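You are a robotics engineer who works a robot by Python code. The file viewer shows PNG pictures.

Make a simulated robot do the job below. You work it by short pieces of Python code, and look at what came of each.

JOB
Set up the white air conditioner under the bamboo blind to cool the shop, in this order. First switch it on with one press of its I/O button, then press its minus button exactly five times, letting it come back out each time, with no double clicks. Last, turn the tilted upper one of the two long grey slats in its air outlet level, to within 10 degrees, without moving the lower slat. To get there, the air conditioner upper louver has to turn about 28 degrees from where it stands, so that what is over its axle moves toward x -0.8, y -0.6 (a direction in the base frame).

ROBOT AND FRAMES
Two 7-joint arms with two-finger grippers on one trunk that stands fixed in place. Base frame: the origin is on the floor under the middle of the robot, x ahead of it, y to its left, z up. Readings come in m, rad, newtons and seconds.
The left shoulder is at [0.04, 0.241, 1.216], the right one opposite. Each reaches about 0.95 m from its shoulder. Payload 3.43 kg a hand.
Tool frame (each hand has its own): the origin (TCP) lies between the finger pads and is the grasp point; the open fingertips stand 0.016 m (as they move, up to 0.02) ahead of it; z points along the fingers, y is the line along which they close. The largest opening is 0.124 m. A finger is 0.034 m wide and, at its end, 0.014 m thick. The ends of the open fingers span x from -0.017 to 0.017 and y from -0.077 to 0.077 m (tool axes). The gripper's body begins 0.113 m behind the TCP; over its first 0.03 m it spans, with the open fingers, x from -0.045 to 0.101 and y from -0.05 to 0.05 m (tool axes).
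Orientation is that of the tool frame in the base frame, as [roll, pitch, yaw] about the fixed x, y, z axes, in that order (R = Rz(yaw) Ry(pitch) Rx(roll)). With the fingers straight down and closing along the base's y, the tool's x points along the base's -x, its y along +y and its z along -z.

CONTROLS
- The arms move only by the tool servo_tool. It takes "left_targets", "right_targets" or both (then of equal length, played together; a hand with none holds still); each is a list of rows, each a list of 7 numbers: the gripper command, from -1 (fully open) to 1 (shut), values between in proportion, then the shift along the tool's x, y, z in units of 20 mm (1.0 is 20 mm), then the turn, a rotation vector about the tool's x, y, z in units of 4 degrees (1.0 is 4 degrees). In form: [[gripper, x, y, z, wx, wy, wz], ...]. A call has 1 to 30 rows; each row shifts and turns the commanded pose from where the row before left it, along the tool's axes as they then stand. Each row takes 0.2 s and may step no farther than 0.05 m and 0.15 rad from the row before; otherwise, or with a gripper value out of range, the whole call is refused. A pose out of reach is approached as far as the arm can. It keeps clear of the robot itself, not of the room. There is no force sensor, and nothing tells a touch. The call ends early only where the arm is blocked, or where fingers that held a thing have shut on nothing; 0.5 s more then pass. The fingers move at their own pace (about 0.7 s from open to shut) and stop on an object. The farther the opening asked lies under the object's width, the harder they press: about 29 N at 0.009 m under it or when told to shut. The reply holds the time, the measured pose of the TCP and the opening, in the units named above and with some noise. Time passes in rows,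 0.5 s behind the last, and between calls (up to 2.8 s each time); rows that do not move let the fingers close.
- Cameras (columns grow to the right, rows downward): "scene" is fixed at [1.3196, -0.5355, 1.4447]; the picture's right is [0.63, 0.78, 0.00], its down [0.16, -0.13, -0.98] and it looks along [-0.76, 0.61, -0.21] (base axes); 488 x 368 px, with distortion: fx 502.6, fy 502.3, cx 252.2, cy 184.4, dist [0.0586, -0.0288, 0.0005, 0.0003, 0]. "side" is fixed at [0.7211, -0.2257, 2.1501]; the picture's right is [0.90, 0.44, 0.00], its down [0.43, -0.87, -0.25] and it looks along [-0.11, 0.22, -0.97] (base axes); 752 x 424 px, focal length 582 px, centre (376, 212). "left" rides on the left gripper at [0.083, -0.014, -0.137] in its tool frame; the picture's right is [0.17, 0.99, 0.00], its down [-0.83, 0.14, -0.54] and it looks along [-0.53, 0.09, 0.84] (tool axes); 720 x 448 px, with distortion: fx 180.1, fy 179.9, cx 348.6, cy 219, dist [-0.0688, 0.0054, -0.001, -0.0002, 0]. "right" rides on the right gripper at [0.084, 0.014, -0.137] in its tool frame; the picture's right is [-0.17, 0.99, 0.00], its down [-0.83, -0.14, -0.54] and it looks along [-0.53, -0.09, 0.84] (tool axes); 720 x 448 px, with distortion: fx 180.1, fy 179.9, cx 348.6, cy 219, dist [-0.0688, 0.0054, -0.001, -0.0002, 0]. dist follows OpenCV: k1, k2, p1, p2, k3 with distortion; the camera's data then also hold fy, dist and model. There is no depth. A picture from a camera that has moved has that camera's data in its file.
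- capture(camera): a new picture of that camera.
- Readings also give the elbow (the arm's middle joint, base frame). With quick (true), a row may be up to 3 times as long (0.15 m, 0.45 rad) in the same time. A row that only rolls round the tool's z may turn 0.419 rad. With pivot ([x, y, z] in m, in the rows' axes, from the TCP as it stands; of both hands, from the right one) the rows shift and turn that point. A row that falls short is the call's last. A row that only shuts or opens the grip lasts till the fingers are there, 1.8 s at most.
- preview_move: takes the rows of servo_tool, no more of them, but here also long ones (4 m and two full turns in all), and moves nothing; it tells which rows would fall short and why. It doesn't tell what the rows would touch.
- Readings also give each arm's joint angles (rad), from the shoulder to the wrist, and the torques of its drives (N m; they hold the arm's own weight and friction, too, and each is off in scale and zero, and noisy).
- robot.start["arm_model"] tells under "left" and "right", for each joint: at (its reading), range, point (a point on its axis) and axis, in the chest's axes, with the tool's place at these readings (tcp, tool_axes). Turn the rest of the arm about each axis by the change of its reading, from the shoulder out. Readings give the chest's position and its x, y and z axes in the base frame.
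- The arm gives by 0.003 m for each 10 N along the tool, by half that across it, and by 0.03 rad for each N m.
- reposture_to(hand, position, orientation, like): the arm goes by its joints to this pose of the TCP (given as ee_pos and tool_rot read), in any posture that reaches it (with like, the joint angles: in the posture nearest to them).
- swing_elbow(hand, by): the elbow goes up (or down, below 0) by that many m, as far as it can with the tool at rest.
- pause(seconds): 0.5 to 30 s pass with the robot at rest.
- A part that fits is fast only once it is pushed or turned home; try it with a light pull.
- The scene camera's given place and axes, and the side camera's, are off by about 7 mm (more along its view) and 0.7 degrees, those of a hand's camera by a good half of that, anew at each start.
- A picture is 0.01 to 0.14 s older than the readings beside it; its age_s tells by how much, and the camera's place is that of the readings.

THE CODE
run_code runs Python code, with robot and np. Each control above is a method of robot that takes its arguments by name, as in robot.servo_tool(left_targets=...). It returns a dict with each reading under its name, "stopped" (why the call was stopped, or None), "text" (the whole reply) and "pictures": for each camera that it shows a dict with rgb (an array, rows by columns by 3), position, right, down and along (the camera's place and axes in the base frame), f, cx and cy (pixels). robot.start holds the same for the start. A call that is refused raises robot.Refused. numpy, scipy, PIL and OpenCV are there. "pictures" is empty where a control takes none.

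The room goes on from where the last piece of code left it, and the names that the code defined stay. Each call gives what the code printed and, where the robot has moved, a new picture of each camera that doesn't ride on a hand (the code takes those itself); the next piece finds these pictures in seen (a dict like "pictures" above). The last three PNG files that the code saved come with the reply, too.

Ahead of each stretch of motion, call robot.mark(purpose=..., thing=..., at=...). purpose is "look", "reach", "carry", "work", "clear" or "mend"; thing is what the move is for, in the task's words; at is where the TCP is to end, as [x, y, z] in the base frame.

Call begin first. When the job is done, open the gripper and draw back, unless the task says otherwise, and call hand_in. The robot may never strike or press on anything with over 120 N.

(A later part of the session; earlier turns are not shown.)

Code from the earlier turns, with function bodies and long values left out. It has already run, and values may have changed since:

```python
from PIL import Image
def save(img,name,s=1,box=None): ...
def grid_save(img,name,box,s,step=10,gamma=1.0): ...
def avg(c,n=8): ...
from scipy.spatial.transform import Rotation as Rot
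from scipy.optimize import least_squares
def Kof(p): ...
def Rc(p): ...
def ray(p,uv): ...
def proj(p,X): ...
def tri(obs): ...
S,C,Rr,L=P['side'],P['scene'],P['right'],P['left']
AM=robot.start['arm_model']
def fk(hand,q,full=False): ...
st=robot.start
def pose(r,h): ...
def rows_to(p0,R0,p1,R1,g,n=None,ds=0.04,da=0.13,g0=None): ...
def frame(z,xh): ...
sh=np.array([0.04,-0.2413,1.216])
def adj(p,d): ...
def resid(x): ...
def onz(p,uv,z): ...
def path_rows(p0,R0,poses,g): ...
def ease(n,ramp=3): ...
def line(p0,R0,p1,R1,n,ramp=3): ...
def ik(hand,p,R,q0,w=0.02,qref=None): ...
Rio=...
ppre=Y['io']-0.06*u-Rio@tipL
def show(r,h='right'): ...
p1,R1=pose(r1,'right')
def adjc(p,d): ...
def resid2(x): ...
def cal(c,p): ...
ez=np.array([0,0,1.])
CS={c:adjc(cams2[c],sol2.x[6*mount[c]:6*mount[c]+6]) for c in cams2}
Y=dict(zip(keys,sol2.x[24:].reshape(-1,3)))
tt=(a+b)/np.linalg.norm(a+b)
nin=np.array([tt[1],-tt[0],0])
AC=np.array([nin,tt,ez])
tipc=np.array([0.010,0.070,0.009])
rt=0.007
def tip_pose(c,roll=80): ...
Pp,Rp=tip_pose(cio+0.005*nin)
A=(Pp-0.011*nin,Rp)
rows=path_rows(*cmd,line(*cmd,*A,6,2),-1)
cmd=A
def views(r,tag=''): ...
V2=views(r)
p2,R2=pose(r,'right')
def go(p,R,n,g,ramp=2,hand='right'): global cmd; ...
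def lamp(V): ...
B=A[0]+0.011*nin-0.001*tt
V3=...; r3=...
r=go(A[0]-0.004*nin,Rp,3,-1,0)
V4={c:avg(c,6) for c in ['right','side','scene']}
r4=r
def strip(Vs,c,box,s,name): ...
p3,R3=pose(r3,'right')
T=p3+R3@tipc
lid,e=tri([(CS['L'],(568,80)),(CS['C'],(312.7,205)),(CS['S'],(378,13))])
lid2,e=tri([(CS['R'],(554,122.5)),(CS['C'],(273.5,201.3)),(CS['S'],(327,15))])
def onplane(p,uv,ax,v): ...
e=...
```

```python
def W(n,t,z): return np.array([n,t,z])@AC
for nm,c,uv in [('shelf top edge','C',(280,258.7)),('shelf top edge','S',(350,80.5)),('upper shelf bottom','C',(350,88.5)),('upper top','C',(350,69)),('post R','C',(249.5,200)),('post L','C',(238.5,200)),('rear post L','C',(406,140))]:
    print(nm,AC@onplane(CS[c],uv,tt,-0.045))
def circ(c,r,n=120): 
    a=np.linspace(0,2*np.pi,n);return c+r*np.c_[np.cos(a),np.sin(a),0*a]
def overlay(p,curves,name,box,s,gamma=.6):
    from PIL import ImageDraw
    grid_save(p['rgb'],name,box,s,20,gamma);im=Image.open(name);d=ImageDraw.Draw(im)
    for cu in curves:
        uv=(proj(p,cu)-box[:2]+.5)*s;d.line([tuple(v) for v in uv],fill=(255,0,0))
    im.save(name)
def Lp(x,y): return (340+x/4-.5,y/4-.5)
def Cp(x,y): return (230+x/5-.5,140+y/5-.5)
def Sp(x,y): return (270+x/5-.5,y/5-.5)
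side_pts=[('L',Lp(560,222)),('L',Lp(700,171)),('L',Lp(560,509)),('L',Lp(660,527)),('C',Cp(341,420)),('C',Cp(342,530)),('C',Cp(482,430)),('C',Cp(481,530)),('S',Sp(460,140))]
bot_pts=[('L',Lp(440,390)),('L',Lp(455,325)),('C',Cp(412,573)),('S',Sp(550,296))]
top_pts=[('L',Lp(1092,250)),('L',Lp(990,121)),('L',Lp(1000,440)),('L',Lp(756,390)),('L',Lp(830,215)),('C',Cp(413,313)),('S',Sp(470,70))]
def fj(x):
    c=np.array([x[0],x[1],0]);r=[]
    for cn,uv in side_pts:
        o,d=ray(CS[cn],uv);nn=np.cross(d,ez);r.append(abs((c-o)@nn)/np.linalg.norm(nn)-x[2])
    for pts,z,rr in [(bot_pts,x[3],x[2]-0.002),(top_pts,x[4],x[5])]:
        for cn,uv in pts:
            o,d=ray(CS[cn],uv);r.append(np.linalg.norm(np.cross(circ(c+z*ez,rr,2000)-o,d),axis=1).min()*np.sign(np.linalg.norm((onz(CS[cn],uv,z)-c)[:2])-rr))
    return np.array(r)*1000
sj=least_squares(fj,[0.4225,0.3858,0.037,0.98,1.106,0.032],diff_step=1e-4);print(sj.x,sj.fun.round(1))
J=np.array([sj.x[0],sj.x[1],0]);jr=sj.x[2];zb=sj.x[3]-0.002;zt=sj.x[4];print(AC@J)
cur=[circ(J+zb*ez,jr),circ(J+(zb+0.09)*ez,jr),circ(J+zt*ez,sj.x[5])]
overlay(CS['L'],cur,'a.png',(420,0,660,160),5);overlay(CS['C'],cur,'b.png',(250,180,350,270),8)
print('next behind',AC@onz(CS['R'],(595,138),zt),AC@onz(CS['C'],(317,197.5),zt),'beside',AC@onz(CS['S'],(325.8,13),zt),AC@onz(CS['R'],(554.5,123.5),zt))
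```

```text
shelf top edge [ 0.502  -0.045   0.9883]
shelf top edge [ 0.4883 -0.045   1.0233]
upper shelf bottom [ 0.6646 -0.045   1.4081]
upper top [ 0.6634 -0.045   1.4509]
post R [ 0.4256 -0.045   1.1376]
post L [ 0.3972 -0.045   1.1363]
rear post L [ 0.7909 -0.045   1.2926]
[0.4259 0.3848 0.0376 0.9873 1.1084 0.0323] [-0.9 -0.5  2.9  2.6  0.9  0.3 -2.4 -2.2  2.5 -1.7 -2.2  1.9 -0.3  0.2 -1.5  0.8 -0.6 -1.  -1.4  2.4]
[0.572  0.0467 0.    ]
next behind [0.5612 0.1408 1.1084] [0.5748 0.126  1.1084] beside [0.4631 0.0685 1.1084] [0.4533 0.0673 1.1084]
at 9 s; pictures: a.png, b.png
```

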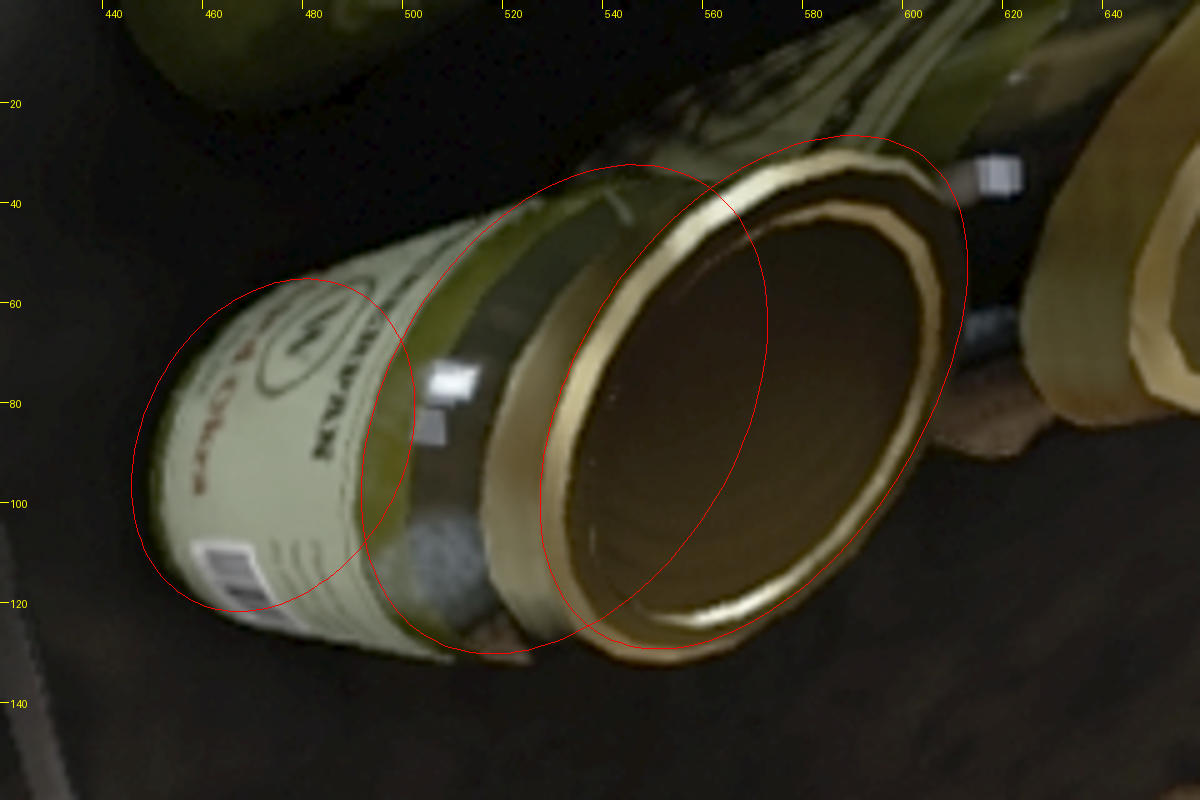

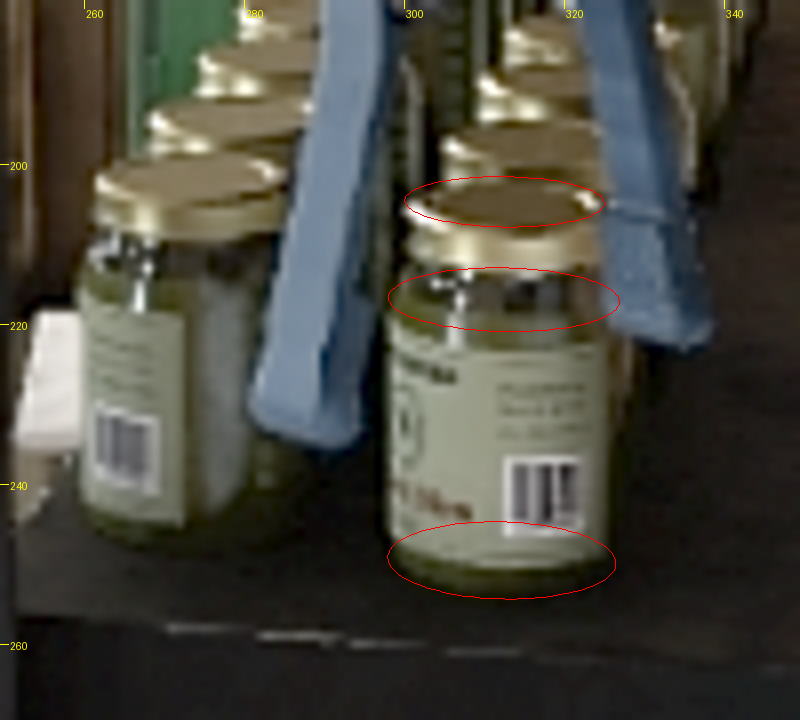

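```python
zb=0.982
pl,Rl=pose(r4,'left');ql=np.array(r4['left_joint angles']);qr=np.array(r4['right_joint angles'])
def track(hand,poses,q):
    qs=[]
    for p,R in poses:
        q,e1,e2=ik(hand,p,R,q,w=0.05);qs.append((q,e1,e2))
    return qs
def Rz(a): return Rot.from_rotvec([0,0,np.radians(a)]).as_matrix()
def minrot(R,z):
    z=z/np.linalg.norm(z);ax=np.cross(R[:,2],z);return Rot.from_rotvec(ax/np.linalg.norm(ax)*np.arccos(R[:,2]@z)).as_matrix()@R
def wline(p0,R0,p1,R1,n,ramp=3):
    return [(w+0.245*R[:,2],R) for w,R in line(p0-0.245*R0[:,2],R0,p1-0.245*R1[:,2],R1,n,ramp)]
for zd in [(0,-1,0),(0.1,-1,0.15),(0,-1,-0.1)]:
  for roll in [-80,-40,0,40,80]:
    R=minrot(Rl,W(*zd))@Rz(roll);p=W(0.69,-0.12,1.355)+0.245*R[:,2]
    ps=wline(pl,Rl,p,R,20);qs=track('left',ps,ql)
    pv=robot.preview_move(left_targets=path_rows(pl,Rl,ps,-1))
    print(zd,roll,(AC@R[:,0]).round(2),qs[-1][0].round(2),round(max(q[1] for q in qs),4),AC@fk('left',qs[-1][0],True)[2][3],pv['text'])
print(pv.keys())
```

```text
(0, -1, 0) -80 [-0.74 -0.    0.68] [ 1.51  0.67 -1.04  1.25  2.3  -0.69  1.83] 0.0 [0.5454 0.1466 1.2148] every row is in reach
(0, -1, 0) -40 [-1.   -0.    0.05] [ 1.41  0.61 -0.81  1.25  2.11 -0.82  1.25] 0.0 [0.5426 0.1277 1.186 ] every row is in reach
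(0, -1, 0) 0 [-0.8   0.   -0.61] [ 1.34  0.55 -0.66  1.25  2.   -0.92  0.61] 0.0 [0.5383 0.1109 1.1669] every row is in reach
(0, -1, 0) 40 [-0.22  0.   -0.98] [ 1.31  0.51 -0.57  1.25  1.94 -0.98 -0.06] 0.0 [0.5348 0.0997 1.1566] every row is in reach
(0, -1, 0) 80 [ 0.46  0.   -0.89] [ 1.3   0.49 -0.54  1.25  1.93 -1.   -0.75] 0.0 [0.5335 0.096  1.1536] every row is in reach
(0.1, -1, 0.15) -80 [-0.8   0.01  0.59] [ 1.47  0.65 -0.94  1.25  2.17 -0.53  1.71] 0.0 [0.5446 0.139  1.2019] every row is in reach
(0.1, -1, 0.15) -40 [-0.99 -0.11 -0.05] [ 1.37  0.57 -0.72  1.25  1.98 -0.66  1.12] 0.0 [0.5403 0.1183 1.1748] every row is in reach
(0.1, -1, 0.15) 0 [-0.72 -0.17 -0.67] [ 1.32  0.52 -0.6   1.25  1.89 -0.75  0.47] 0.0 [0.5358 0.1029 1.1595] every row is in reach
(0.1, -1, 0.15) 40 [-0.11 -0.16 -0.98] [ 1.3   0.49 -0.54  1.25  1.85 -0.79 -0.21] 0.0 [0.5335 0.096  1.1536] every row is in reach
(0.1, -1, 0.15) 80 [ 0.55 -0.07 -0.83] [ 1.31  0.5  -0.56  1.25  1.86 -0.78 -0.91] 0.0 [0.5343 0.0982 1.1553] every row is in reach
(0, -1, -0.1) -80 [-0.74 -0.07  0.67] [ 1.54  0.68 -1.09  1.25  2.27 -0.76  1.9 ] 0.0 [0.5455 0.1503 1.2221] every row is in reach
(0, -1, -0.1) -40 [-1.   -0.    0.05] [ 1.43  0.63 -0.87  1.25  2.1  -0.88  1.31] 0.0 [0.5437 0.1332 1.1933] every row is in reach
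(0, -1, -0.1) 0 [-0.8   0.06 -0.6 ] [ 1.36  0.57 -0.71  1.25  2.   -0.98  0.67] 0.0 [0.54   0.1173 1.1736] every row is in reach
(0, -1, -0.1) 40 [-0.22  0.1  -0.97] [ 1.33  0.53 -0.62  1.25  1.94 -1.05  0.  ] 0.0 [0.5367 0.1058 1.1621] every row is in reach
(0, -1, -0.1) 80 [ 0.46  0.09 -0.88] [ 1.31  0.51 -0.58  1.25  1.92 -1.08 -0.69] 0.0 [0.5351 0.1008 1.1575] every row is in reach
dict_keys(['stopped', 'text', 'every row is in reach', 'pictures'])
at 9 s; pictures: scene, side
```

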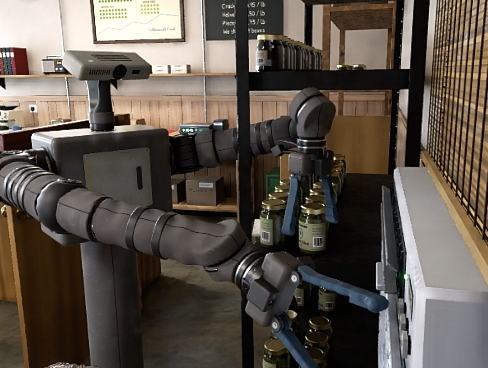

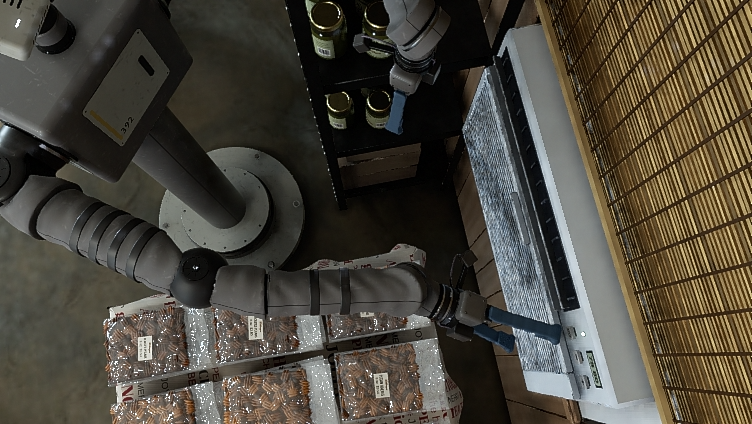

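```python
print(ql,r4['left_elbow'])
def ik_el(hand,p,R,q0,ez_):
    rg=np.array(AM[hand]['range'])
    def f(q):
        a,B,pts=fk(hand,q,True);return np.r_[(a-p)*30,Rot.from_matrix(B@R.T).as_rotvec()*5,(pts[3][2]-ez_)*1]
    s=least_squares(f,q0,bounds=(rg[:,0]+.1,rg[:,1]-.1));return s.x,np.abs(s.fun).max()
for roll in [-40,-70]:
    RL=minrot(Rl,W(0,-1,0))@Rz(roll);PL=W(0.685,-0.125,1.355)+0.245*RL[:,2]
    qL,e=ik_el('left',PL,RL,np.array([1.6,.7,-1.2,1.25,2.4,-.7,1.3]),1.275);print(roll,qL,e)
    for s in np.linspace(0,1,7):
        p,R,pts=fk('left',ql+s*(qL-ql),True)
        k=[p+R@np.array(v) for v in [(0,.077,.016),(0,-.077,.016),(.11,0,-.14)]]
        print(round(s,2),'el',(AC@pts[3]).round(3),'wr',(AC@pts[5]).round(3),[(AC@v).round(3) for v in k])
def hframe(head,pitch,roll=0):
    h,p=np.radians(head),np.radians(pitch)
    return frame(W(np.cos(h)*np.cos(p),np.sin(h)*np.cos(p),-np.sin(p)),[0,0,-1])@Rz(roll)
Rg=hframe(77,38);Pg=J+(zb+0.066)*ez
hd=W(np.cos(np.radians(77)),np.sin(np.radians(77)),0)
rim=Rg.T@(hd*(jr-0.003)-0.063*ez);print('rim',rim,'wrist',AC@(Pg-.245*Rg[:,2]),np.linalg.norm(Pg-.245*Rg[:,2]-sh))
Rm=hframe(-22,7);Pm=Y['minus']-Rm@rim
way=[(W(0.66,-0.55,1.11),hframe(-15,20,65)),(W(0.60,-0.30,1.09),hframe(35,30,25)),(Pg-0.13*hd+0.01*ez,Rg),(Pg,Rg),(Pg-0.15*hd+0.02*ez,Rg),(W(0.59,-0.35,1.13),hframe(35,28)),(Pm-0.05*nin,Rm),(Pm+0.006*nin,Rm)]
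ps=[];c=cmd
for w in way: ps+=line(*c,*w,3,0);c=w
print(robot.preview_move(right_targets=path_rows(*cmd,ps,-1))['text'])
for (q,e1,e2) in track('right',ps,qr): 
    pts=fk('right',q,True)[2];print(q.round(2),round(e1,4),(AC@pts[3]).round(3),(AC@pts[5]).round(3))
```

```text
[ 1.833  0.737 -1.541  1.56   2.555 -2.222  1.637] [0.3208, 0.4648, 1.2911]
-40 [ 1.751   0.7235 -1.4737  1.2645  2.7623 -0.5035  0.7926] 0.0031361793130884053
0.0 el [0.538 0.173 1.293] wr [ 0.592 -0.148  1.367] [array([ 0.639, -0.087,  1.106]), array([ 0.545, -0.21 ,  1.106]), array([ 0.504, -0.082,  1.262])]
0.17 el [0.539 0.172 1.289] wr [ 0.607 -0.146  1.366] [array([ 0.6  , -0.142,  1.094]), array([ 0.516, -0.264,  1.138]), array([ 0.498, -0.106,  1.269])]
0.33 el [0.539 0.17  1.286] wr [ 0.623 -0.143  1.365] [array([ 0.574, -0.205,  1.104]), array([ 0.508, -0.315,  1.189]), array([ 0.497, -0.132,  1.281])]
0.5 el [0.54  0.169 1.282] wr [ 0.639 -0.14   1.363] [array([ 0.567, -0.268,  1.134]), array([ 0.523, -0.358,  1.25 ]), array([ 0.504, -0.159,  1.297])]
0.67 el [0.541 0.168 1.279] wr [ 0.654 -0.135  1.361] [array([ 0.583, -0.324,  1.178]), array([ 0.561, -0.387,  1.316]), array([ 0.518, -0.185,  1.316])]
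0.83 el [0.541 0.166 1.275] wr [ 0.67  -0.131  1.358] [array([ 0.622, -0.365,  1.229]), array([ 0.618, -0.397,  1.379]), array([ 0.542, -0.21 ,  1.338])]
1.0 el [0.542 0.165 1.272] wr [ 0.685 -0.125  1.355] [array([ 0.681, -0.386,  1.278]), array([ 0.689, -0.386,  1.432]), array([ 0.575, -0.23 ,  1.36 ])]
-70 [ 1.7509  0.7234 -1.4736  1.2643  2.7623 -0.5037  1.3163] 0.0031517917849361865
0.0 el [0.538 0.173 1.293] wr [ 0.592 -0.148  1.367] [array([ 0.639, -0.087,  1.106]), array([ 0.545, -0.21 ,  1.106]), array([ 0.504, -0.082,  1.262])]
0.17 el [0.539 0.172 1.289] wr [ 0.607 -0.146  1.366] [array([ 0.594, -0.139,  1.094]), array([ 0.522, -0.267,  1.138]), array([ 0.493, -0.113,  1.272])]
0.33 el [0.539 0.17  1.286] wr [ 0.623 -0.143  1.365] [array([ 0.562, -0.198,  1.106]), array([ 0.52 , -0.322,  1.187]), array([ 0.49 , -0.146,  1.291])]
0.5 el [0.54  0.169 1.282] wr [ 0.639 -0.14   1.363] [array([ 0.549, -0.26 ,  1.136]), array([ 0.541, -0.366,  1.248]), array([ 0.499, -0.177,  1.318])]
0.67 el [0.541 0.168 1.279] wr [ 0.655 -0.135  1.361] [array([ 0.558, -0.316,  1.182]), array([ 0.586, -0.394,  1.312]), array([ 0.519, -0.203,  1.35 ])]
0.83 el [0.541 0.166 1.275] wr [ 0.67  -0.131  1.358] [array([ 0.59 , -0.36 ,  1.236]), array([ 0.65 , -0.402,  1.372]), array([ 0.551, -0.222,  1.383])]
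1.0 el [0.542 0.165 1.272] wr [ 0.685 -0.125  1.355] [array([ 0.643, -0.386,  1.29 ]), array([ 0.727, -0.386,  1.42 ]), array([ 0.592, -0.23 ,  1.414])]
rim [0.0284 0.     0.066 ] wrist [ 0.5286 -0.1414  1.1988] 0.6480255960205222
right hand would fall short: row 10, 11, 12, 13, 14 (row 10: the arm would meet the other arm; short by 0.006 m and 0.0 rad; another posture of the arm reaches the last pose)
[ 1.63  0.2  -1.83  0.86 -2.65  0.52 -0.72] 0.0 [ 0.148 -0.472  1.228] [ 0.478 -0.507  1.183]
[ 1.67  0.28 -1.87  1.04 -2.66  0.5  -0.76] 0.0 [ 0.127 -0.492  1.242] [ 0.456 -0.499  1.187]
[ 1.72  0.33 -1.92  1.17 -2.62  0.46 -0.82] 0.0 [ 0.11  -0.504  1.259] [ 0.438 -0.49   1.194]
[ 1.78  0.39 -2.02  1.35 -2.66  0.2  -0.92] 0.0 [ 0.09  -0.515  1.277] [ 0.409 -0.475  1.186]
[ 1.89  0.34 -2.17  1.4  -2.71 -0.1  -0.92] 0.0 [ 0.098 -0.5    1.312] [ 0.407 -0.456  1.193]
[ 1.98  0.22 -2.26  1.38 -2.78 -0.39 -0.91] 0.0 [ 0.122 -0.467  1.342] [ 0.426 -0.422  1.212]
[ 1.93  0.17 -2.19  1.36 -2.85 -0.57 -1.04] 0.0 [ 0.14  -0.455  1.328] [ 0.443 -0.385  1.205]
[ 1.91  0.05 -2.16  1.29 -2.86 -0.77 -1.15] 0.0 [ 0.169 -0.424  1.322] [ 0.469 -0.335  1.204]
[ 1.9  -0.11 -2.14  1.18 -2.86 -0.97 -1.25] 0.0 [ 0.201 -0.373  1.318] [ 0.499 -0.268  1.209]
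[ 1.9  -0.2  -2.13  1.13 -2.86 -0.93 -1.23] 0.0 [ 0.216 -0.344  1.313] [ 0.509 -0.226  1.205]
[ 1.88 -0.3  -2.13  1.06 -2.86 -0.91 -1.2 ] 0.0 [ 0.228 -0.312  1.306] [ 0.519 -0.184  1.202]
[ 1.87 -0.4  -2.13  0.97 -2.85 -0.91 -1.16] 0.0 [ 0.239 -0.276  1.296] [ 0.529 -0.141  1.199]
[ 1.89 -0.28 -2.13  1.07 -2.86 -0.92 -1.2 ] 0.0 [ 0.226 -0.317  1.309] [ 0.517 -0.19   1.206]
[ 1.91 -0.17 -2.13  1.15 -2.86 -0.95 -1.22] 0.0 [ 0.211 -0.353  1.318] [ 0.506 -0.239  1.212]
[ 1.92 -0.07 -2.14  1.19 -2.86 -1.01 -1.24] 0.0 [ 0.193 -0.385  1.324] [ 0.495 -0.288  1.219]
[ 1.96  0.1  -2.17  1.3  -2.86 -0.83 -1.27] 0.0 [ 0.155 -0.434  1.337] [ 0.462 -0.362  1.228]
[ 1.98  0.22 -2.2   1.34 -2.85 -0.67 -1.27] 0.0 [ 0.121 -0.468  1.344] [ 0.434 -0.423  1.237]
[ 2.    0.31 -2.23  1.33 -2.83 -0.53 -1.26] 0.0 [ 0.095 -0.488  1.347] [ 0.413 -0.474  1.245]
[ 1.98  0.41 -2.2   1.35 -2.86 -0.2  -1.37] 0.0 [ 0.068 -0.511  1.336] [ 0.389 -0.511  1.243]
[ 1.89  0.45 -2.09  1.27 -2.86  0.12 -1.53] 0.0 [ 0.065 -0.523  1.309] [ 0.392 -0.538  1.237]
[ 1.65  0.4  -1.67  1.02 -2.86  0.41 -1.94] 0.0001 [ 0.092 -0.519  1.239] [ 0.423 -0.564  1.233]
[ 1.65  0.33 -1.69  0.9  -2.81  0.36 -1.95] 0.0 [ 0.113 -0.504  1.239] [ 0.442 -0.563  1.233]
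[ 1.65  0.25 -1.73  0.76 -2.71  0.29 -1.97] 0.0 [ 0.136 -0.484  1.241] [ 0.46  -0.563  1.233]
[ 1.67  0.14 -1.86  0.57 -2.5   0.18 -2.01] 0.0 [ 0.163 -0.455  1.244] [ 0.479 -0.563  1.233]
at 9 s; pictures: scene, side
```

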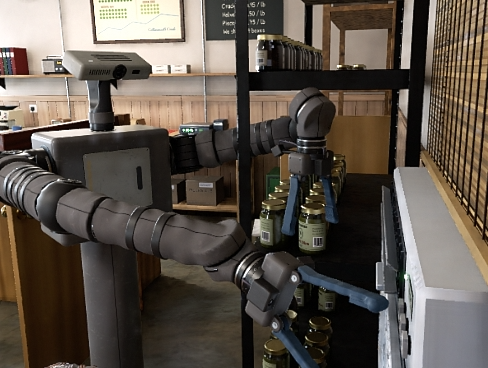

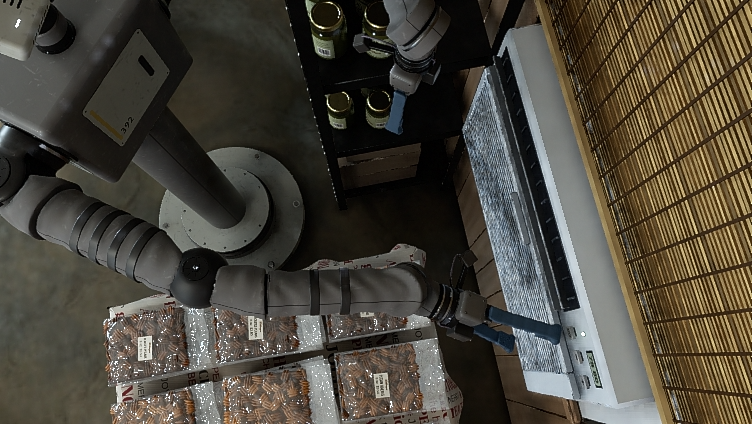

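```python
RL=minrot(Rl,W(0,-1,0.03))@Rz(-105);PL=W(0.68,-0.125,1.357)+0.245*RL[:,2]
qL,e=ik_el('left',PL,RL,np.array([1.75,.72,-1.47,1.26,2.7,-.5,1.8]),1.275);print(qL,e,AC@RL[:,0])
for s in np.linspace(0,1,7):
    p,R,pts=fk('left',ql+s*(qL-ql),True)
    k=[p+R@np.array(v) for v in [(0,.077,.016),(0,-.077,.016),(.11,0,-.14)]]
    print(round(s,2),'el',(AC@pts[3]).round(3),'wr',(AC@pts[5]).round(3),[(AC@v).round(3) for v in k])
robot.mark(purpose='clear',thing='left hand, out of the way to the jar',at=PL.tolist())
r=robot.reposture_to(hand='left',position=PL.tolist(),orientation=Rot.from_matrix(RL).as_euler('xyz').tolist(),like=qL.tolist())
show(r,'left');show(r);print(r['text'][:300]);r5=r
```

```text
[ 1.7431  0.7277 -1.4528  1.2847  2.7623 -0.4752  1.9119] 0.004956128266661475 [-0.38    0.0277  0.9246]
0.0 el [0.538 0.173 1.293] wr [ 0.592 -0.148  1.367] [array([ 0.639, -0.087,  1.106]), array([ 0.545, -0.21 ,  1.106]), array([ 0.504, -0.082,  1.262])]
0.17 el [0.539 0.172 1.289] wr [ 0.607 -0.146  1.366] [array([ 0.586, -0.136,  1.095]), array([ 0.527, -0.272,  1.139]), array([ 0.487, -0.123,  1.275])]
0.33 el [0.539 0.171 1.285] wr [ 0.621 -0.143  1.366] [array([ 0.545, -0.196,  1.11 ]), array([ 0.531, -0.328,  1.188]), array([ 0.484, -0.165,  1.304])]
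0.5 el [0.54  0.17  1.281] wr [ 0.636 -0.139  1.364] [array([ 0.523, -0.259,  1.148]), array([ 0.559, -0.372,  1.246]), array([ 0.499, -0.201,  1.344])]
0.67 el [0.541 0.169 1.278] wr [ 0.651 -0.135  1.362] [array([ 0.526, -0.317,  1.203]), array([ 0.608, -0.398,  1.305]), array([ 0.531, -0.225,  1.387])]
0.83 el [0.541 0.168 1.274] wr [ 0.666 -0.13   1.36 ] [array([ 0.555, -0.362,  1.269]), array([ 0.675, -0.402,  1.356]), array([ 0.579, -0.235,  1.429])]
1.0 el [0.542 0.167 1.27 ] wr [ 0.68  -0.125  1.357] [array([ 0.609, -0.387,  1.336]), array([ 0.751, -0.385,  1.394]), array([ 0.638, -0.227,  1.462])]
None 11.8 {'ee_pos': [0.7649, 0.1201, 1.3645], 'tool_rot': [-1.496, -1.182, -2.561], 'opening': 0.1241, 'joint angles': [1.723, 0.724, -1.415, 1.281, 2.714, -0.492, 1.953], 'joint torques': [19.96, -0.63, 9.1, 0.36, 0.27, 0.73, -0.15], 'elbow': [0.3324, 0.4633, 1.2633]}
None 11.8 {'ee_pos': [0.9427, -0.0773, 1.1064], 'tool_rot': [1.883, 0.183, 1.753], 'opening': 0.1241, 'joint angles': [1.587, 0.08, -1.812, 0.604, -2.569, 0.485, -0.721], 'joint torques': [29.29, 0.43, 6.31, -1.84, -0.47, -0.48, 0.04], 'elbow': [0.4068, -0.2414, 1.2106]}
time_s: 11.8
left_ee_pos: [0.7649, 0.1201, 1.3645]
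left_tool_rot: [-1.496, -1.182, -2.561]
left_opening: 0.1241
left_joint angles: [1.723, 0.724, -1.415, 1.281, 2.714, -0.492, 1.953]
left_joint torques: [19.96, -0.63, 9.1, 0.36, 0.27, 0.73, -0.15]
left_elbow: [0.3324, 0.4633, 1.2633]
right_ee_pos: [
at 12 s; pictures: scene, side
```

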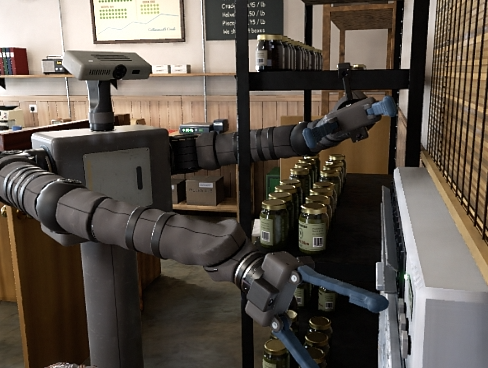

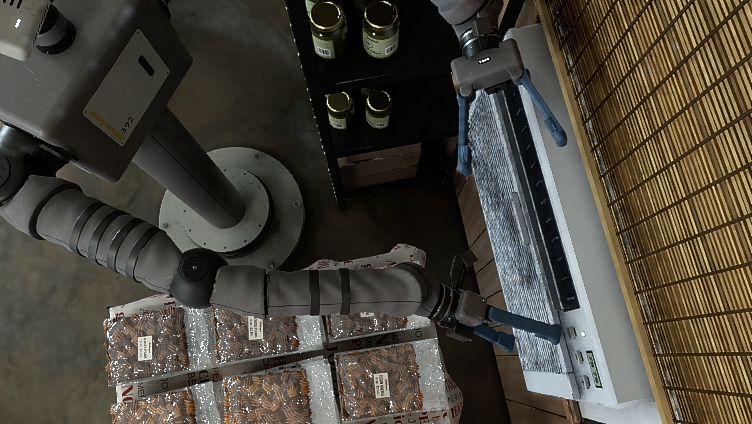

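```python
V5={c:avg(c,10) for c in ['side','scene','left']}
from scipy.interpolate import CubicSpline
from scipy.spatial.transform import RotationSpline
def spline(way,ds=0.032,da=0.11,ramp=3):
    d=[max(np.linalg.norm(b[0]-a[0])/ds,Rot.from_matrix(a[1].T@b[1]).magnitude()/da) for a,b in zip(way,way[1:])]
    s=np.r_[0,np.cumsum(d)];n=int(np.ceil(s[-1]))+ramp
    cs=CubicSpline(s,[w[0] for w in way],bc_type='natural');rs=RotationSpline(s,Rot.from_matrix([w[1] for w in way]))
    return [(cs(v),rs(min(v,s[-1])).as_matrix()) for v in ease(n,ramp)*s[-1]]
HEAD=73
Rg=hframe(HEAD,38);Pg=J+(zb+0.066)*ez
hd=W(np.cos(np.radians(HEAD)),np.sin(np.radians(HEAD)),0)
Ppre=Pg-0.075*hd+0.02*ez
way=[cmd,(W(0.655,-0.54,1.11),hframe(-15,21,65)),(W(0.60,-0.29,1.09),hframe(35,31,25)),(Pg-0.15*hd+0.028*ez+0.012*nin,hframe(HEAD-6,37,3)),(Ppre,Rg)]
ps=spline(way);print(len(ps))
KP=np.array([(sx*.017,sy*.077,.016) for sx in(-1,1) for sy in(-1,1)]+[(x,y,-.113) for x in(-.045,.101) for y in(-.05,.05)])
for (p,R),(q,e1,e2) in zip(ps,track('right',ps,qr)):
    k=(p+KP@R.T)@AC.T;pts=fk('right',q,True)[2]
    print((AC@p).round(3),'min',k.min(0).round(3),'max',k.max(0).round(3),'el',(AC@pts[3]).round(2),'wr',(AC@pts[5]).round(3),q.round(2))
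gs=np.linspace(-1,-0.6,len(ps))
rows=path_rows(*cmd,ps,gs)
print(robot.preview_move(right_targets=rows+path_rows(Ppre,Rg,[(Pg,Rg),(Pg+0.02*ez,Rg)],-.6))['text'])
overlay(CS['S']|{'rgb':V5['side']['rgb']},cur,'a.png',(300,0,420,90),8)
save(V5['left']['rgb'],'l.png',2)
```

```text
29
[ 0.699 -0.629  1.106] min [ 0.568 -0.654  1.026] max [ 0.747 -0.485  1.196] el [ 0.17 -0.45  1.22] wr [ 0.496 -0.514  1.181] [ 1.6   0.11 -1.82  0.67 -2.6   0.5  -0.71]
[ 0.692 -0.616  1.106] min [ 0.561 -0.644  1.027] max [ 0.741 -0.473  1.198] el [ 0.16 -0.46  1.22] wr [ 0.485 -0.509  1.183] [ 1.62  0.17 -1.83  0.8  -2.64  0.53 -0.7 ]
[ 0.682 -0.598  1.108] min [ 0.551 -0.629  1.028] max [ 0.732 -0.455  1.201] el [ 0.14 -0.48  1.23] wr [ 0.471 -0.501  1.186] [ 1.64  0.23 -1.85  0.94 -2.66  0.54 -0.71]
[ 0.67  -0.573  1.109] min [ 0.539 -0.61   1.03 ] max [ 0.719 -0.432  1.206] el [ 0.12 -0.49  1.25] wr [ 0.453 -0.492  1.191] [ 1.68  0.29 -1.88  1.08 -2.66  0.54 -0.75]
[ 0.659 -0.549  1.11 ] min [ 0.53  -0.591  1.032] max [ 0.708 -0.411  1.209] el [ 0.11 -0.5   1.26] wr [ 0.439 -0.484  1.196] [ 1.72  0.33 -1.92  1.18 -2.63  0.51 -0.8 ]
[ 0.65  -0.526  1.11 ] min [ 0.525 -0.573  1.033] max [ 0.697 -0.393  1.212] el [ 0.1  -0.51  1.27] wr [ 0.427 -0.476  1.201] [ 1.77  0.35 -1.96  1.26 -2.59  0.47 -0.86]
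[ 0.643 -0.504  1.11 ] min [ 0.513 -0.556  1.035] max [ 0.689 -0.376  1.214] el [ 0.1  -0.51  1.29] wr [ 0.419 -0.47   1.204] [ 1.81  0.36 -2.01  1.32 -2.54  0.42 -0.91]
[ 0.637 -0.482  1.109] min [ 0.499 -0.538  1.035] max [ 0.683 -0.362  1.215] el [ 0.1  -0.51  1.3 ] wr [ 0.414 -0.464  1.208] [ 1.85  0.36 -2.07  1.36 -2.48  0.35 -0.96]
[ 0.633 -0.461  1.108] min [ 0.489 -0.526  1.036] max [ 0.678 -0.349  1.216] el [ 0.1  -0.5   1.31] wr [ 0.41  -0.458  1.21 ] [ 1.9   0.34 -2.13  1.38 -2.43  0.27 -0.99]
[ 0.63  -0.441  1.106] min [ 0.481 -0.514  1.036] max [ 0.672 -0.338  1.216] el [ 0.1  -0.49  1.33] wr [ 0.409 -0.453  1.212] [ 1.95  0.32 -2.2   1.4  -2.39  0.18 -1.01]
[ 0.627 -0.421  1.104] min [ 0.475 -0.501  1.037] max [ 0.666 -0.329  1.215] el [ 0.1  -0.48  1.34] wr [ 0.409 -0.449  1.213] [ 1.98  0.29 -2.26  1.41 -2.36  0.08 -1.01]
[ 0.625 -0.402  1.102] min [ 0.471 -0.487  1.037] max [ 0.659 -0.321  1.213] el [ 0.11 -0.48  1.35] wr [ 0.411 -0.444  1.214] [ 2.01  0.26 -2.31  1.41 -2.36 -0.01 -1.01]
[ 0.622 -0.382  1.1  ] min [ 0.469 -0.473  1.037] max [ 0.651 -0.306  1.212] el [ 0.11 -0.47  1.36] wr [ 0.413 -0.439  1.215] [ 2.03  0.23 -2.35  1.41 -2.37 -0.09 -1.01]
[ 0.619 -0.362  1.098] min [ 0.469 -0.458  1.038] max [ 0.642 -0.285  1.21 ] el [ 0.12 -0.46  1.36] wr [ 0.417 -0.434  1.215] [ 2.04  0.21 -2.37  1.4  -2.39 -0.17 -1.01]
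[ 0.616 -0.343  1.095] min [ 0.461 -0.441  1.038] max [ 0.645 -0.264  1.207] el [ 0.12 -0.46  1.36] wr [ 0.42  -0.428  1.215] [ 2.05  0.19 -2.38  1.4  -2.42 -0.24 -1.02]
[ 0.611 -0.322  1.093] min [ 0.453 -0.423  1.039] max [ 0.648 -0.244  1.205] el [ 0.13 -0.45  1.36] wr [ 0.423 -0.422  1.215] [ 2.05  0.17 -2.38  1.39 -2.45 -0.31 -1.04]
[ 0.604 -0.302  1.091] min [ 0.445 -0.404  1.04 ] max [ 0.648 -0.225  1.203] el [ 0.13 -0.45  1.37] wr [ 0.426 -0.415  1.216] [ 2.05  0.15 -2.38  1.39 -2.48 -0.38 -1.07]
[ 0.596 -0.28   1.089] min [ 0.437 -0.383  1.041] max [ 0.647 -0.206  1.2  ] el [ 0.13 -0.44  1.37] wr [ 0.429 -0.407  1.217] [ 2.05  0.14 -2.37  1.39 -2.51 -0.44 -1.1 ]
[ 0.586 -0.258  1.088] min [ 0.43  -0.371  1.043] max [ 0.644 -0.185  1.198] el [ 0.14 -0.44  1.37] wr [ 0.431 -0.397  1.218] [ 2.05  0.13 -2.36  1.4  -2.54 -0.5  -1.14]
[ 0.576 -0.235  1.086] min [ 0.424 -0.361  1.045] max [ 0.64  -0.163  1.196] el [ 0.14 -0.44  1.37] wr [ 0.434 -0.384  1.219] [ 2.05  0.12 -2.34  1.41 -2.57 -0.55 -1.18]
[ 0.565 -0.211  1.085] min [ 0.42  -0.347  1.047] max [ 0.634 -0.141  1.194] el [ 0.14 -0.43  1.37] wr [ 0.436 -0.37   1.221] [ 2.06  0.1  -2.33  1.41 -2.6  -0.6  -1.22]
[ 0.555 -0.186  1.083] min [ 0.418 -0.331  1.049] max [ 0.629 -0.12   1.191] el [ 0.15 -0.42  1.37] wr [ 0.44  -0.352  1.222] [ 2.06  0.07 -2.31  1.42 -2.62 -0.64 -1.25]
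[ 0.547 -0.16   1.081] min [ 0.419 -0.311  1.05 ] max [ 0.624 -0.097  1.189] el [ 0.16 -0.41  1.37] wr [ 0.446 -0.332  1.223] [ 2.06  0.04 -2.29  1.41 -2.65 -0.68 -1.28]
[ 0.542 -0.132  1.079] min [ 0.422 -0.287  1.05 ] max [ 0.62  -0.074  1.186] el [ 0.17 -0.4   1.37] wr [ 0.452 -0.309  1.224] [ 2.05 -0.   -2.27  1.4  -2.66 -0.71 -1.3 ]
[ 0.54  -0.103  1.077] min [ 0.429 -0.261  1.05 ] max [ 0.62  -0.049  1.183] el [ 0.18 -0.38  1.37] wr [ 0.461 -0.283  1.224] [ 2.05 -0.05 -2.26  1.37 -2.68 -0.74 -1.31]
[ 0.542 -0.073  1.073] min [ 0.439 -0.231  1.048] max [ 0.622 -0.023  1.179] el [ 0.19 -0.36  1.36] wr [ 0.473 -0.255  1.222] [ 2.04 -0.12 -2.24  1.33 -2.68 -0.76 -1.32]
[ 0.546 -0.049  1.071] min [ 0.448 -0.208  1.047] max [ 0.626 -0.002  1.176] el [ 0.2  -0.35  1.36] wr [ 0.483 -0.232  1.221] [ 2.02 -0.17 -2.23  1.28 -2.69 -0.79 -1.31]
[ 0.549 -0.033  1.069] min [ 0.455 -0.192  1.045] max [0.629 0.013 1.174] el [ 0.21 -0.33  1.35] wr [ 0.49  -0.217  1.219] [ 2.01 -0.21 -2.22  1.24 -2.69 -0.8  -1.31]
[ 0.55  -0.025  1.068] min [ 0.458 -0.184  1.045] max [0.63  0.02  1.173] el [ 0.21 -0.33  1.35] wr [ 0.494 -0.21   1.219] [ 2.01 -0.23 -2.22  1.22 -2.69 -0.82 -1.31]
Traceback (most recent call last):
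  File "code22", line 22, in <module>
    print(robot.preview_move(right_targets=rows+path_rows(Ppre,Rg,[(Pg,Rg),(Pg+0.02*ez,Rg)],-.6))['text'])
          ~~~~~~~~~~~~~~~~~~^^^^^^^^^^^^^^^^^^^^^^^^^^^^^^^^^^^^^^^^^^^^^^^^^^^^^^^^^^^^^^^^^^^^^
Refused: the rows must be a list of 1 to 30 entries
at 12 s; pictures: none, as the robot has not moved
```

```python
way=[cmd,(W(0.655,-0.54,1.11),hframe(-15,21,65)),(W(0.585,-0.29,1.09),hframe(35,31,25)),(Pg-0.15*hd+0.028*ez+0.012*nin,hframe(HEAD-9,36,4)),(Ppre,Rg)]
ps=spline(way,0.036,0.125);print(len(ps))
gs=np.interp(np.arange(len(ps)),[5,18],[-1,-0.6])
rows=path_rows(*cmd,ps,gs)
a=np.array(rows);print(np.linalg.norm(a[:,1:4],axis=1).max()*.02,np.linalg.norm(a[:,4:],axis=1).max()*np.radians(4))
pv=robot.preview_move(right_targets=rows+path_rows(Ppre,Rg,[(Pg,Rg),(Pg+0.02*ez,Rg)],-.6))['text'];print(pv)
if pv.startswith('every'):
    robot.mark(purpose='reach',thing='sealed jar, to extend the reach to the minus button',at=Ppre.tolist())
    r=robot.servo_tool(right_targets=rows);cmd=(Ppre,Rg);show(r);show(r,'left');r6=r
    V6={c:avg(c,6) for c in ['side','scene','right']}
    print(Ppre,Rot.from_matrix(Rg@pose(r,'right')[1].T).as_rotvec())
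    cur=[circ(J+zb*ez,jr),circ(J+(zb+0.09)*ez,jr),circ(J+zt*ez,sj.x[5])]
    overlay(cal('right',V6['right']),cur,'r.png',(0,0,720,448),2,.8)
    overlay(cal('side',V5['side']),cur,'a.png',(300,0,420,90),8)
```

```text
26
0.0340720030426517 0.12768917059941393
every row is in reach
None 17.6 {'ee_pos': [0.4519, 0.3149, 1.0661], 'tool_rot': [-3.14, 0.908, -1.212], 'opening': 0.098, 'joint angles': [2.033, -0.255, -2.265, 1.211, -2.597, -0.838, -1.354], 'joint torques': [21.3, 6.07, 7.04, -6.07, 0.51, 0.11, 0.08], 'elbow': [0.3613, -0.122, 1.3503]}
None 17.6 {'ee_pos': [0.7648, 0.1201, 1.3644], 'tool_rot': [-1.497, -1.179, -2.56], 'opening': 0.1241, 'joint angles': [1.723, 0.724, -1.415, 1.283, 2.712, -0.49, 1.951], 'joint torques': [19.56, -0.84, 9.37, 0.2, 0.37, 0.58, -0.16], 'elbow': [0.3295, 0.4625, 1.2653]}
[0.4521 0.3145 1.068 ] [-0.0007  0.0008 -0.001 ]
at 18 s; pictures: scene, side, r.png, a.png
```

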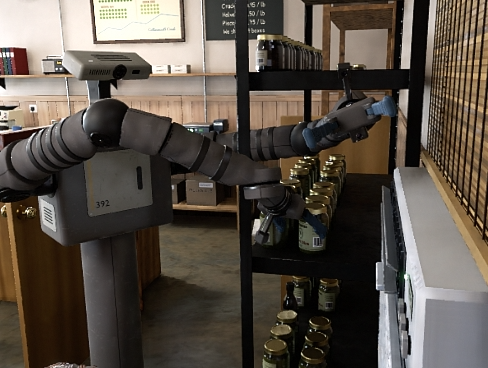

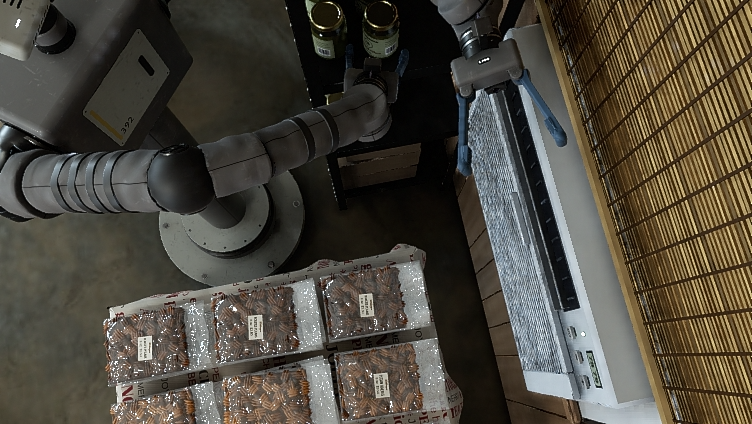

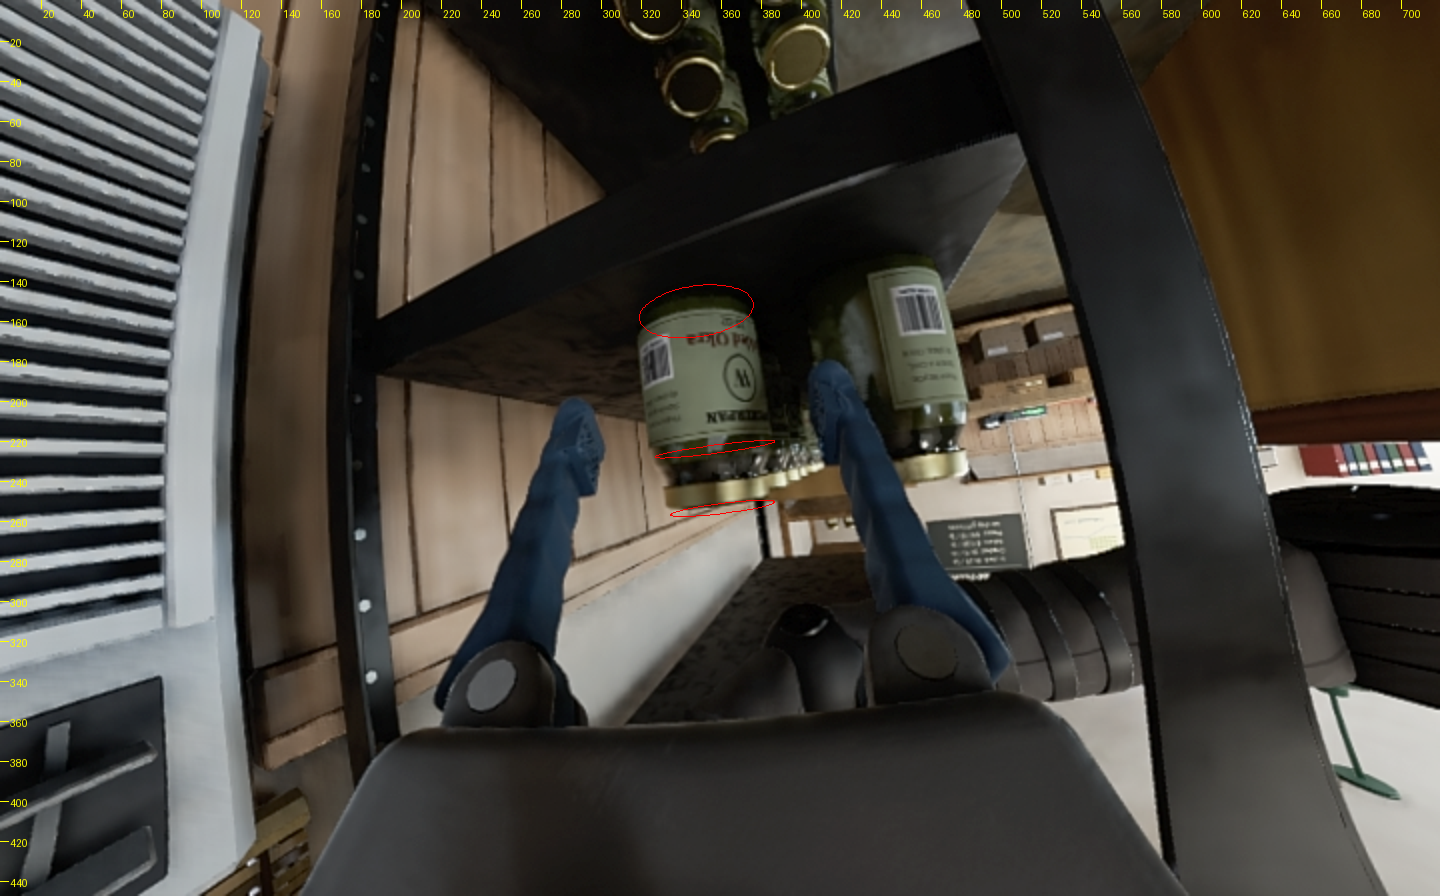

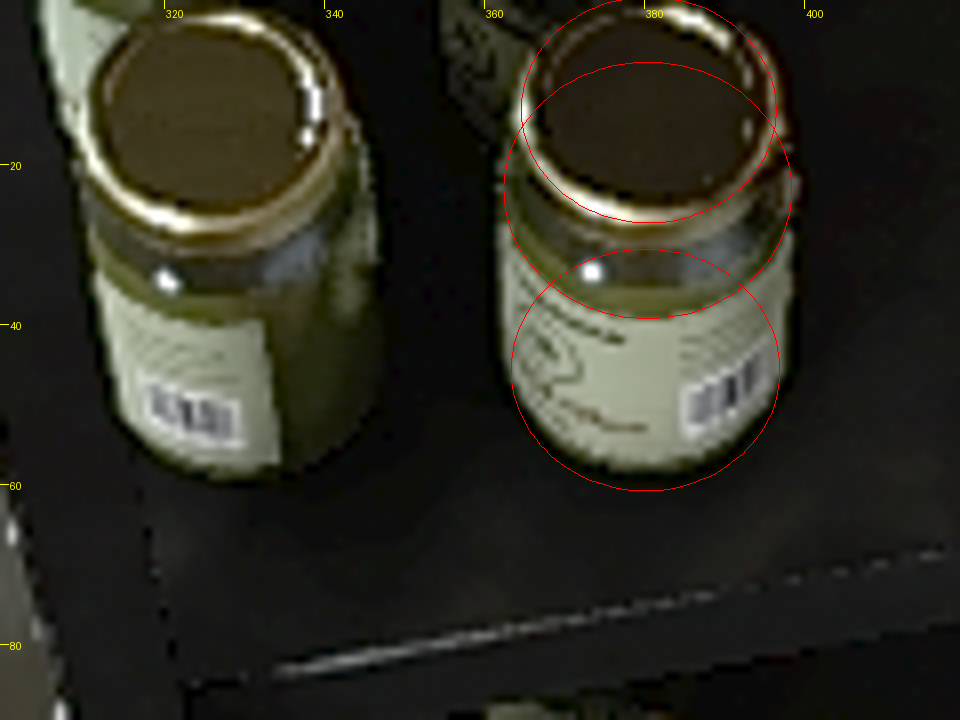

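```python
c6=cal('right',V6['right']);p6,R6=pose(r6,'right')
cur2=cur+[np.array([p6+R6@np.array([x,sy*0.057,0.011]) for x in(-.01,.01)]) for sy in(-1,1)]
overlay(c6,cur2,'r.png',(270,110,490,270),6,.6)
for uv in [(319,175),(323.5,215),(378,170),(384.5,210),(403,150)]:
    o,d=ray(c6,uv);nn=np.cross(d,ez);print(uv,(J-o)@nn/np.linalg.norm(nn))
```

```text
(319, 175) -0.040156093033956106
(323.5, 215) -0.0400930500070012
(378, 170) 0.03611246747043607
(384.5, 210) 0.0365628034338295
(403, 150) 0.06967201755050864
at 18 s; pictures: r.png
```

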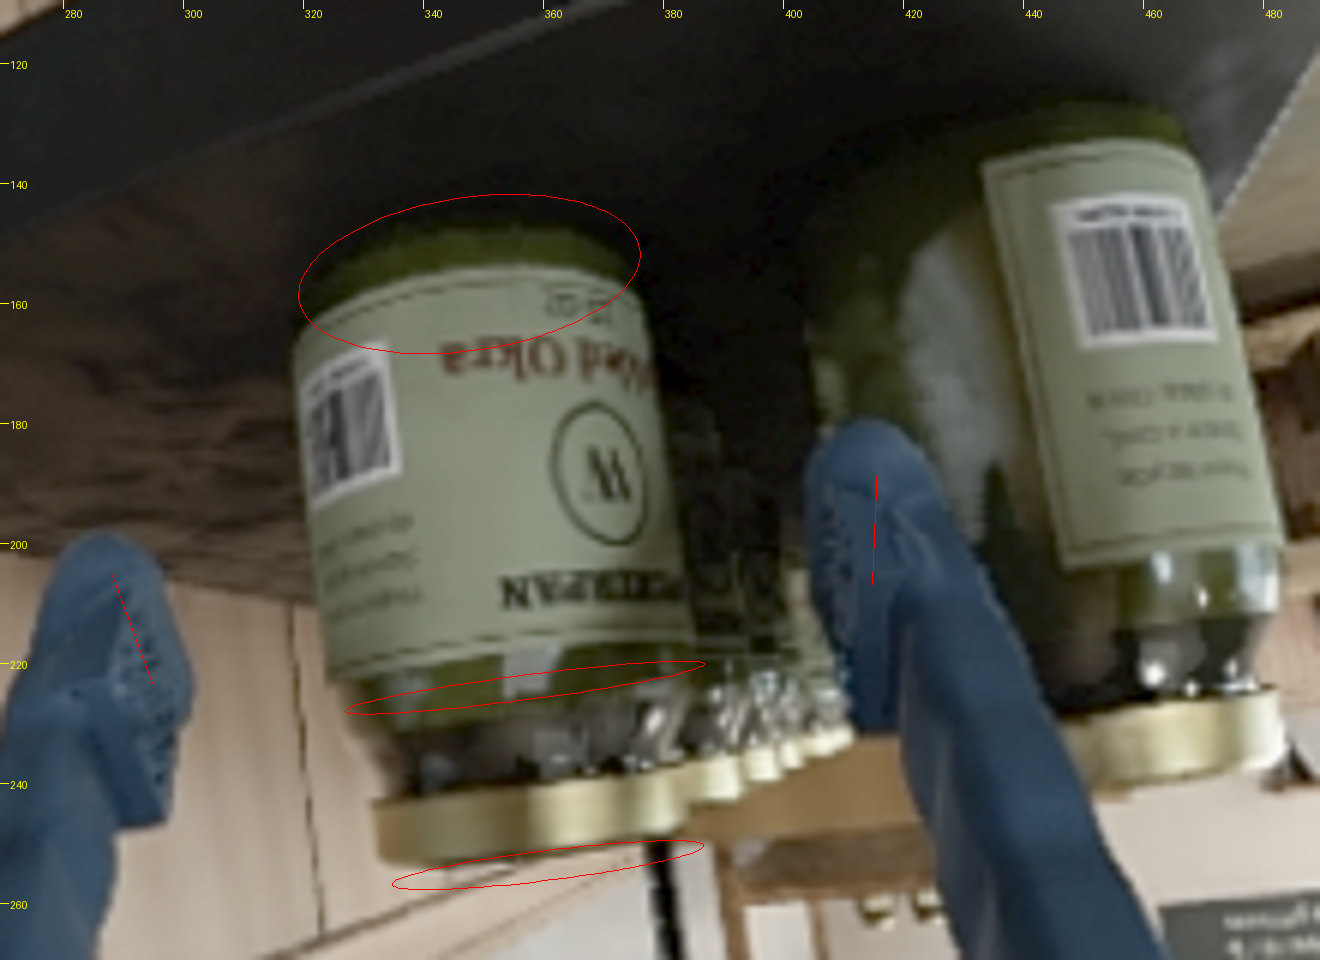

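```python
J=J-0.0015*Rg[:,1];jr=0.0385
Pg=J+(zb+0.066)*ez+0.002*hd
robot.mark(purpose='reach',thing='sealed jar, to extend the reach to the minus button',at=Pg.tolist())
ps=line(*cmd,Pg,Rg,7,2)
rows=path_rows(*cmd,ps,-0.51)+[[-0.51,0,0,0,0,0,0],[1,0,0,0,0,0,0]]
r=robot.servo_tool(right_targets=rows);cmd=(Pg,Rg);show(r);r7=r
V7={c:avg(c,6) for c in ['side','scene','right']}
grid_save(V7['right']['rgb'],'r.png',(180,40,600,380),3,20,.7)
strip([V6,V7],'side',(300,0,420,90),6,'s.png')
print(Pg)
```

```text
None 21.0 {'ee_pos': [0.4273, 0.3861, 1.0477], 'tool_rot': [-3.141, 0.903, -1.213], 'opening': 0.077, 'joint angles': [1.93, -0.401, -2.189, 1.04, -2.761, -0.803, -1.208], 'joint torques': [20.85, 6.78, 7.25, -5.48, 0.4, 0.48, -0.03], 'elbow': [0.3529, -0.0736, 1.3143]}
[0.4266 0.3872 1.048 ]
at 21 s; pictures: scene, side, r.png, s.png
```

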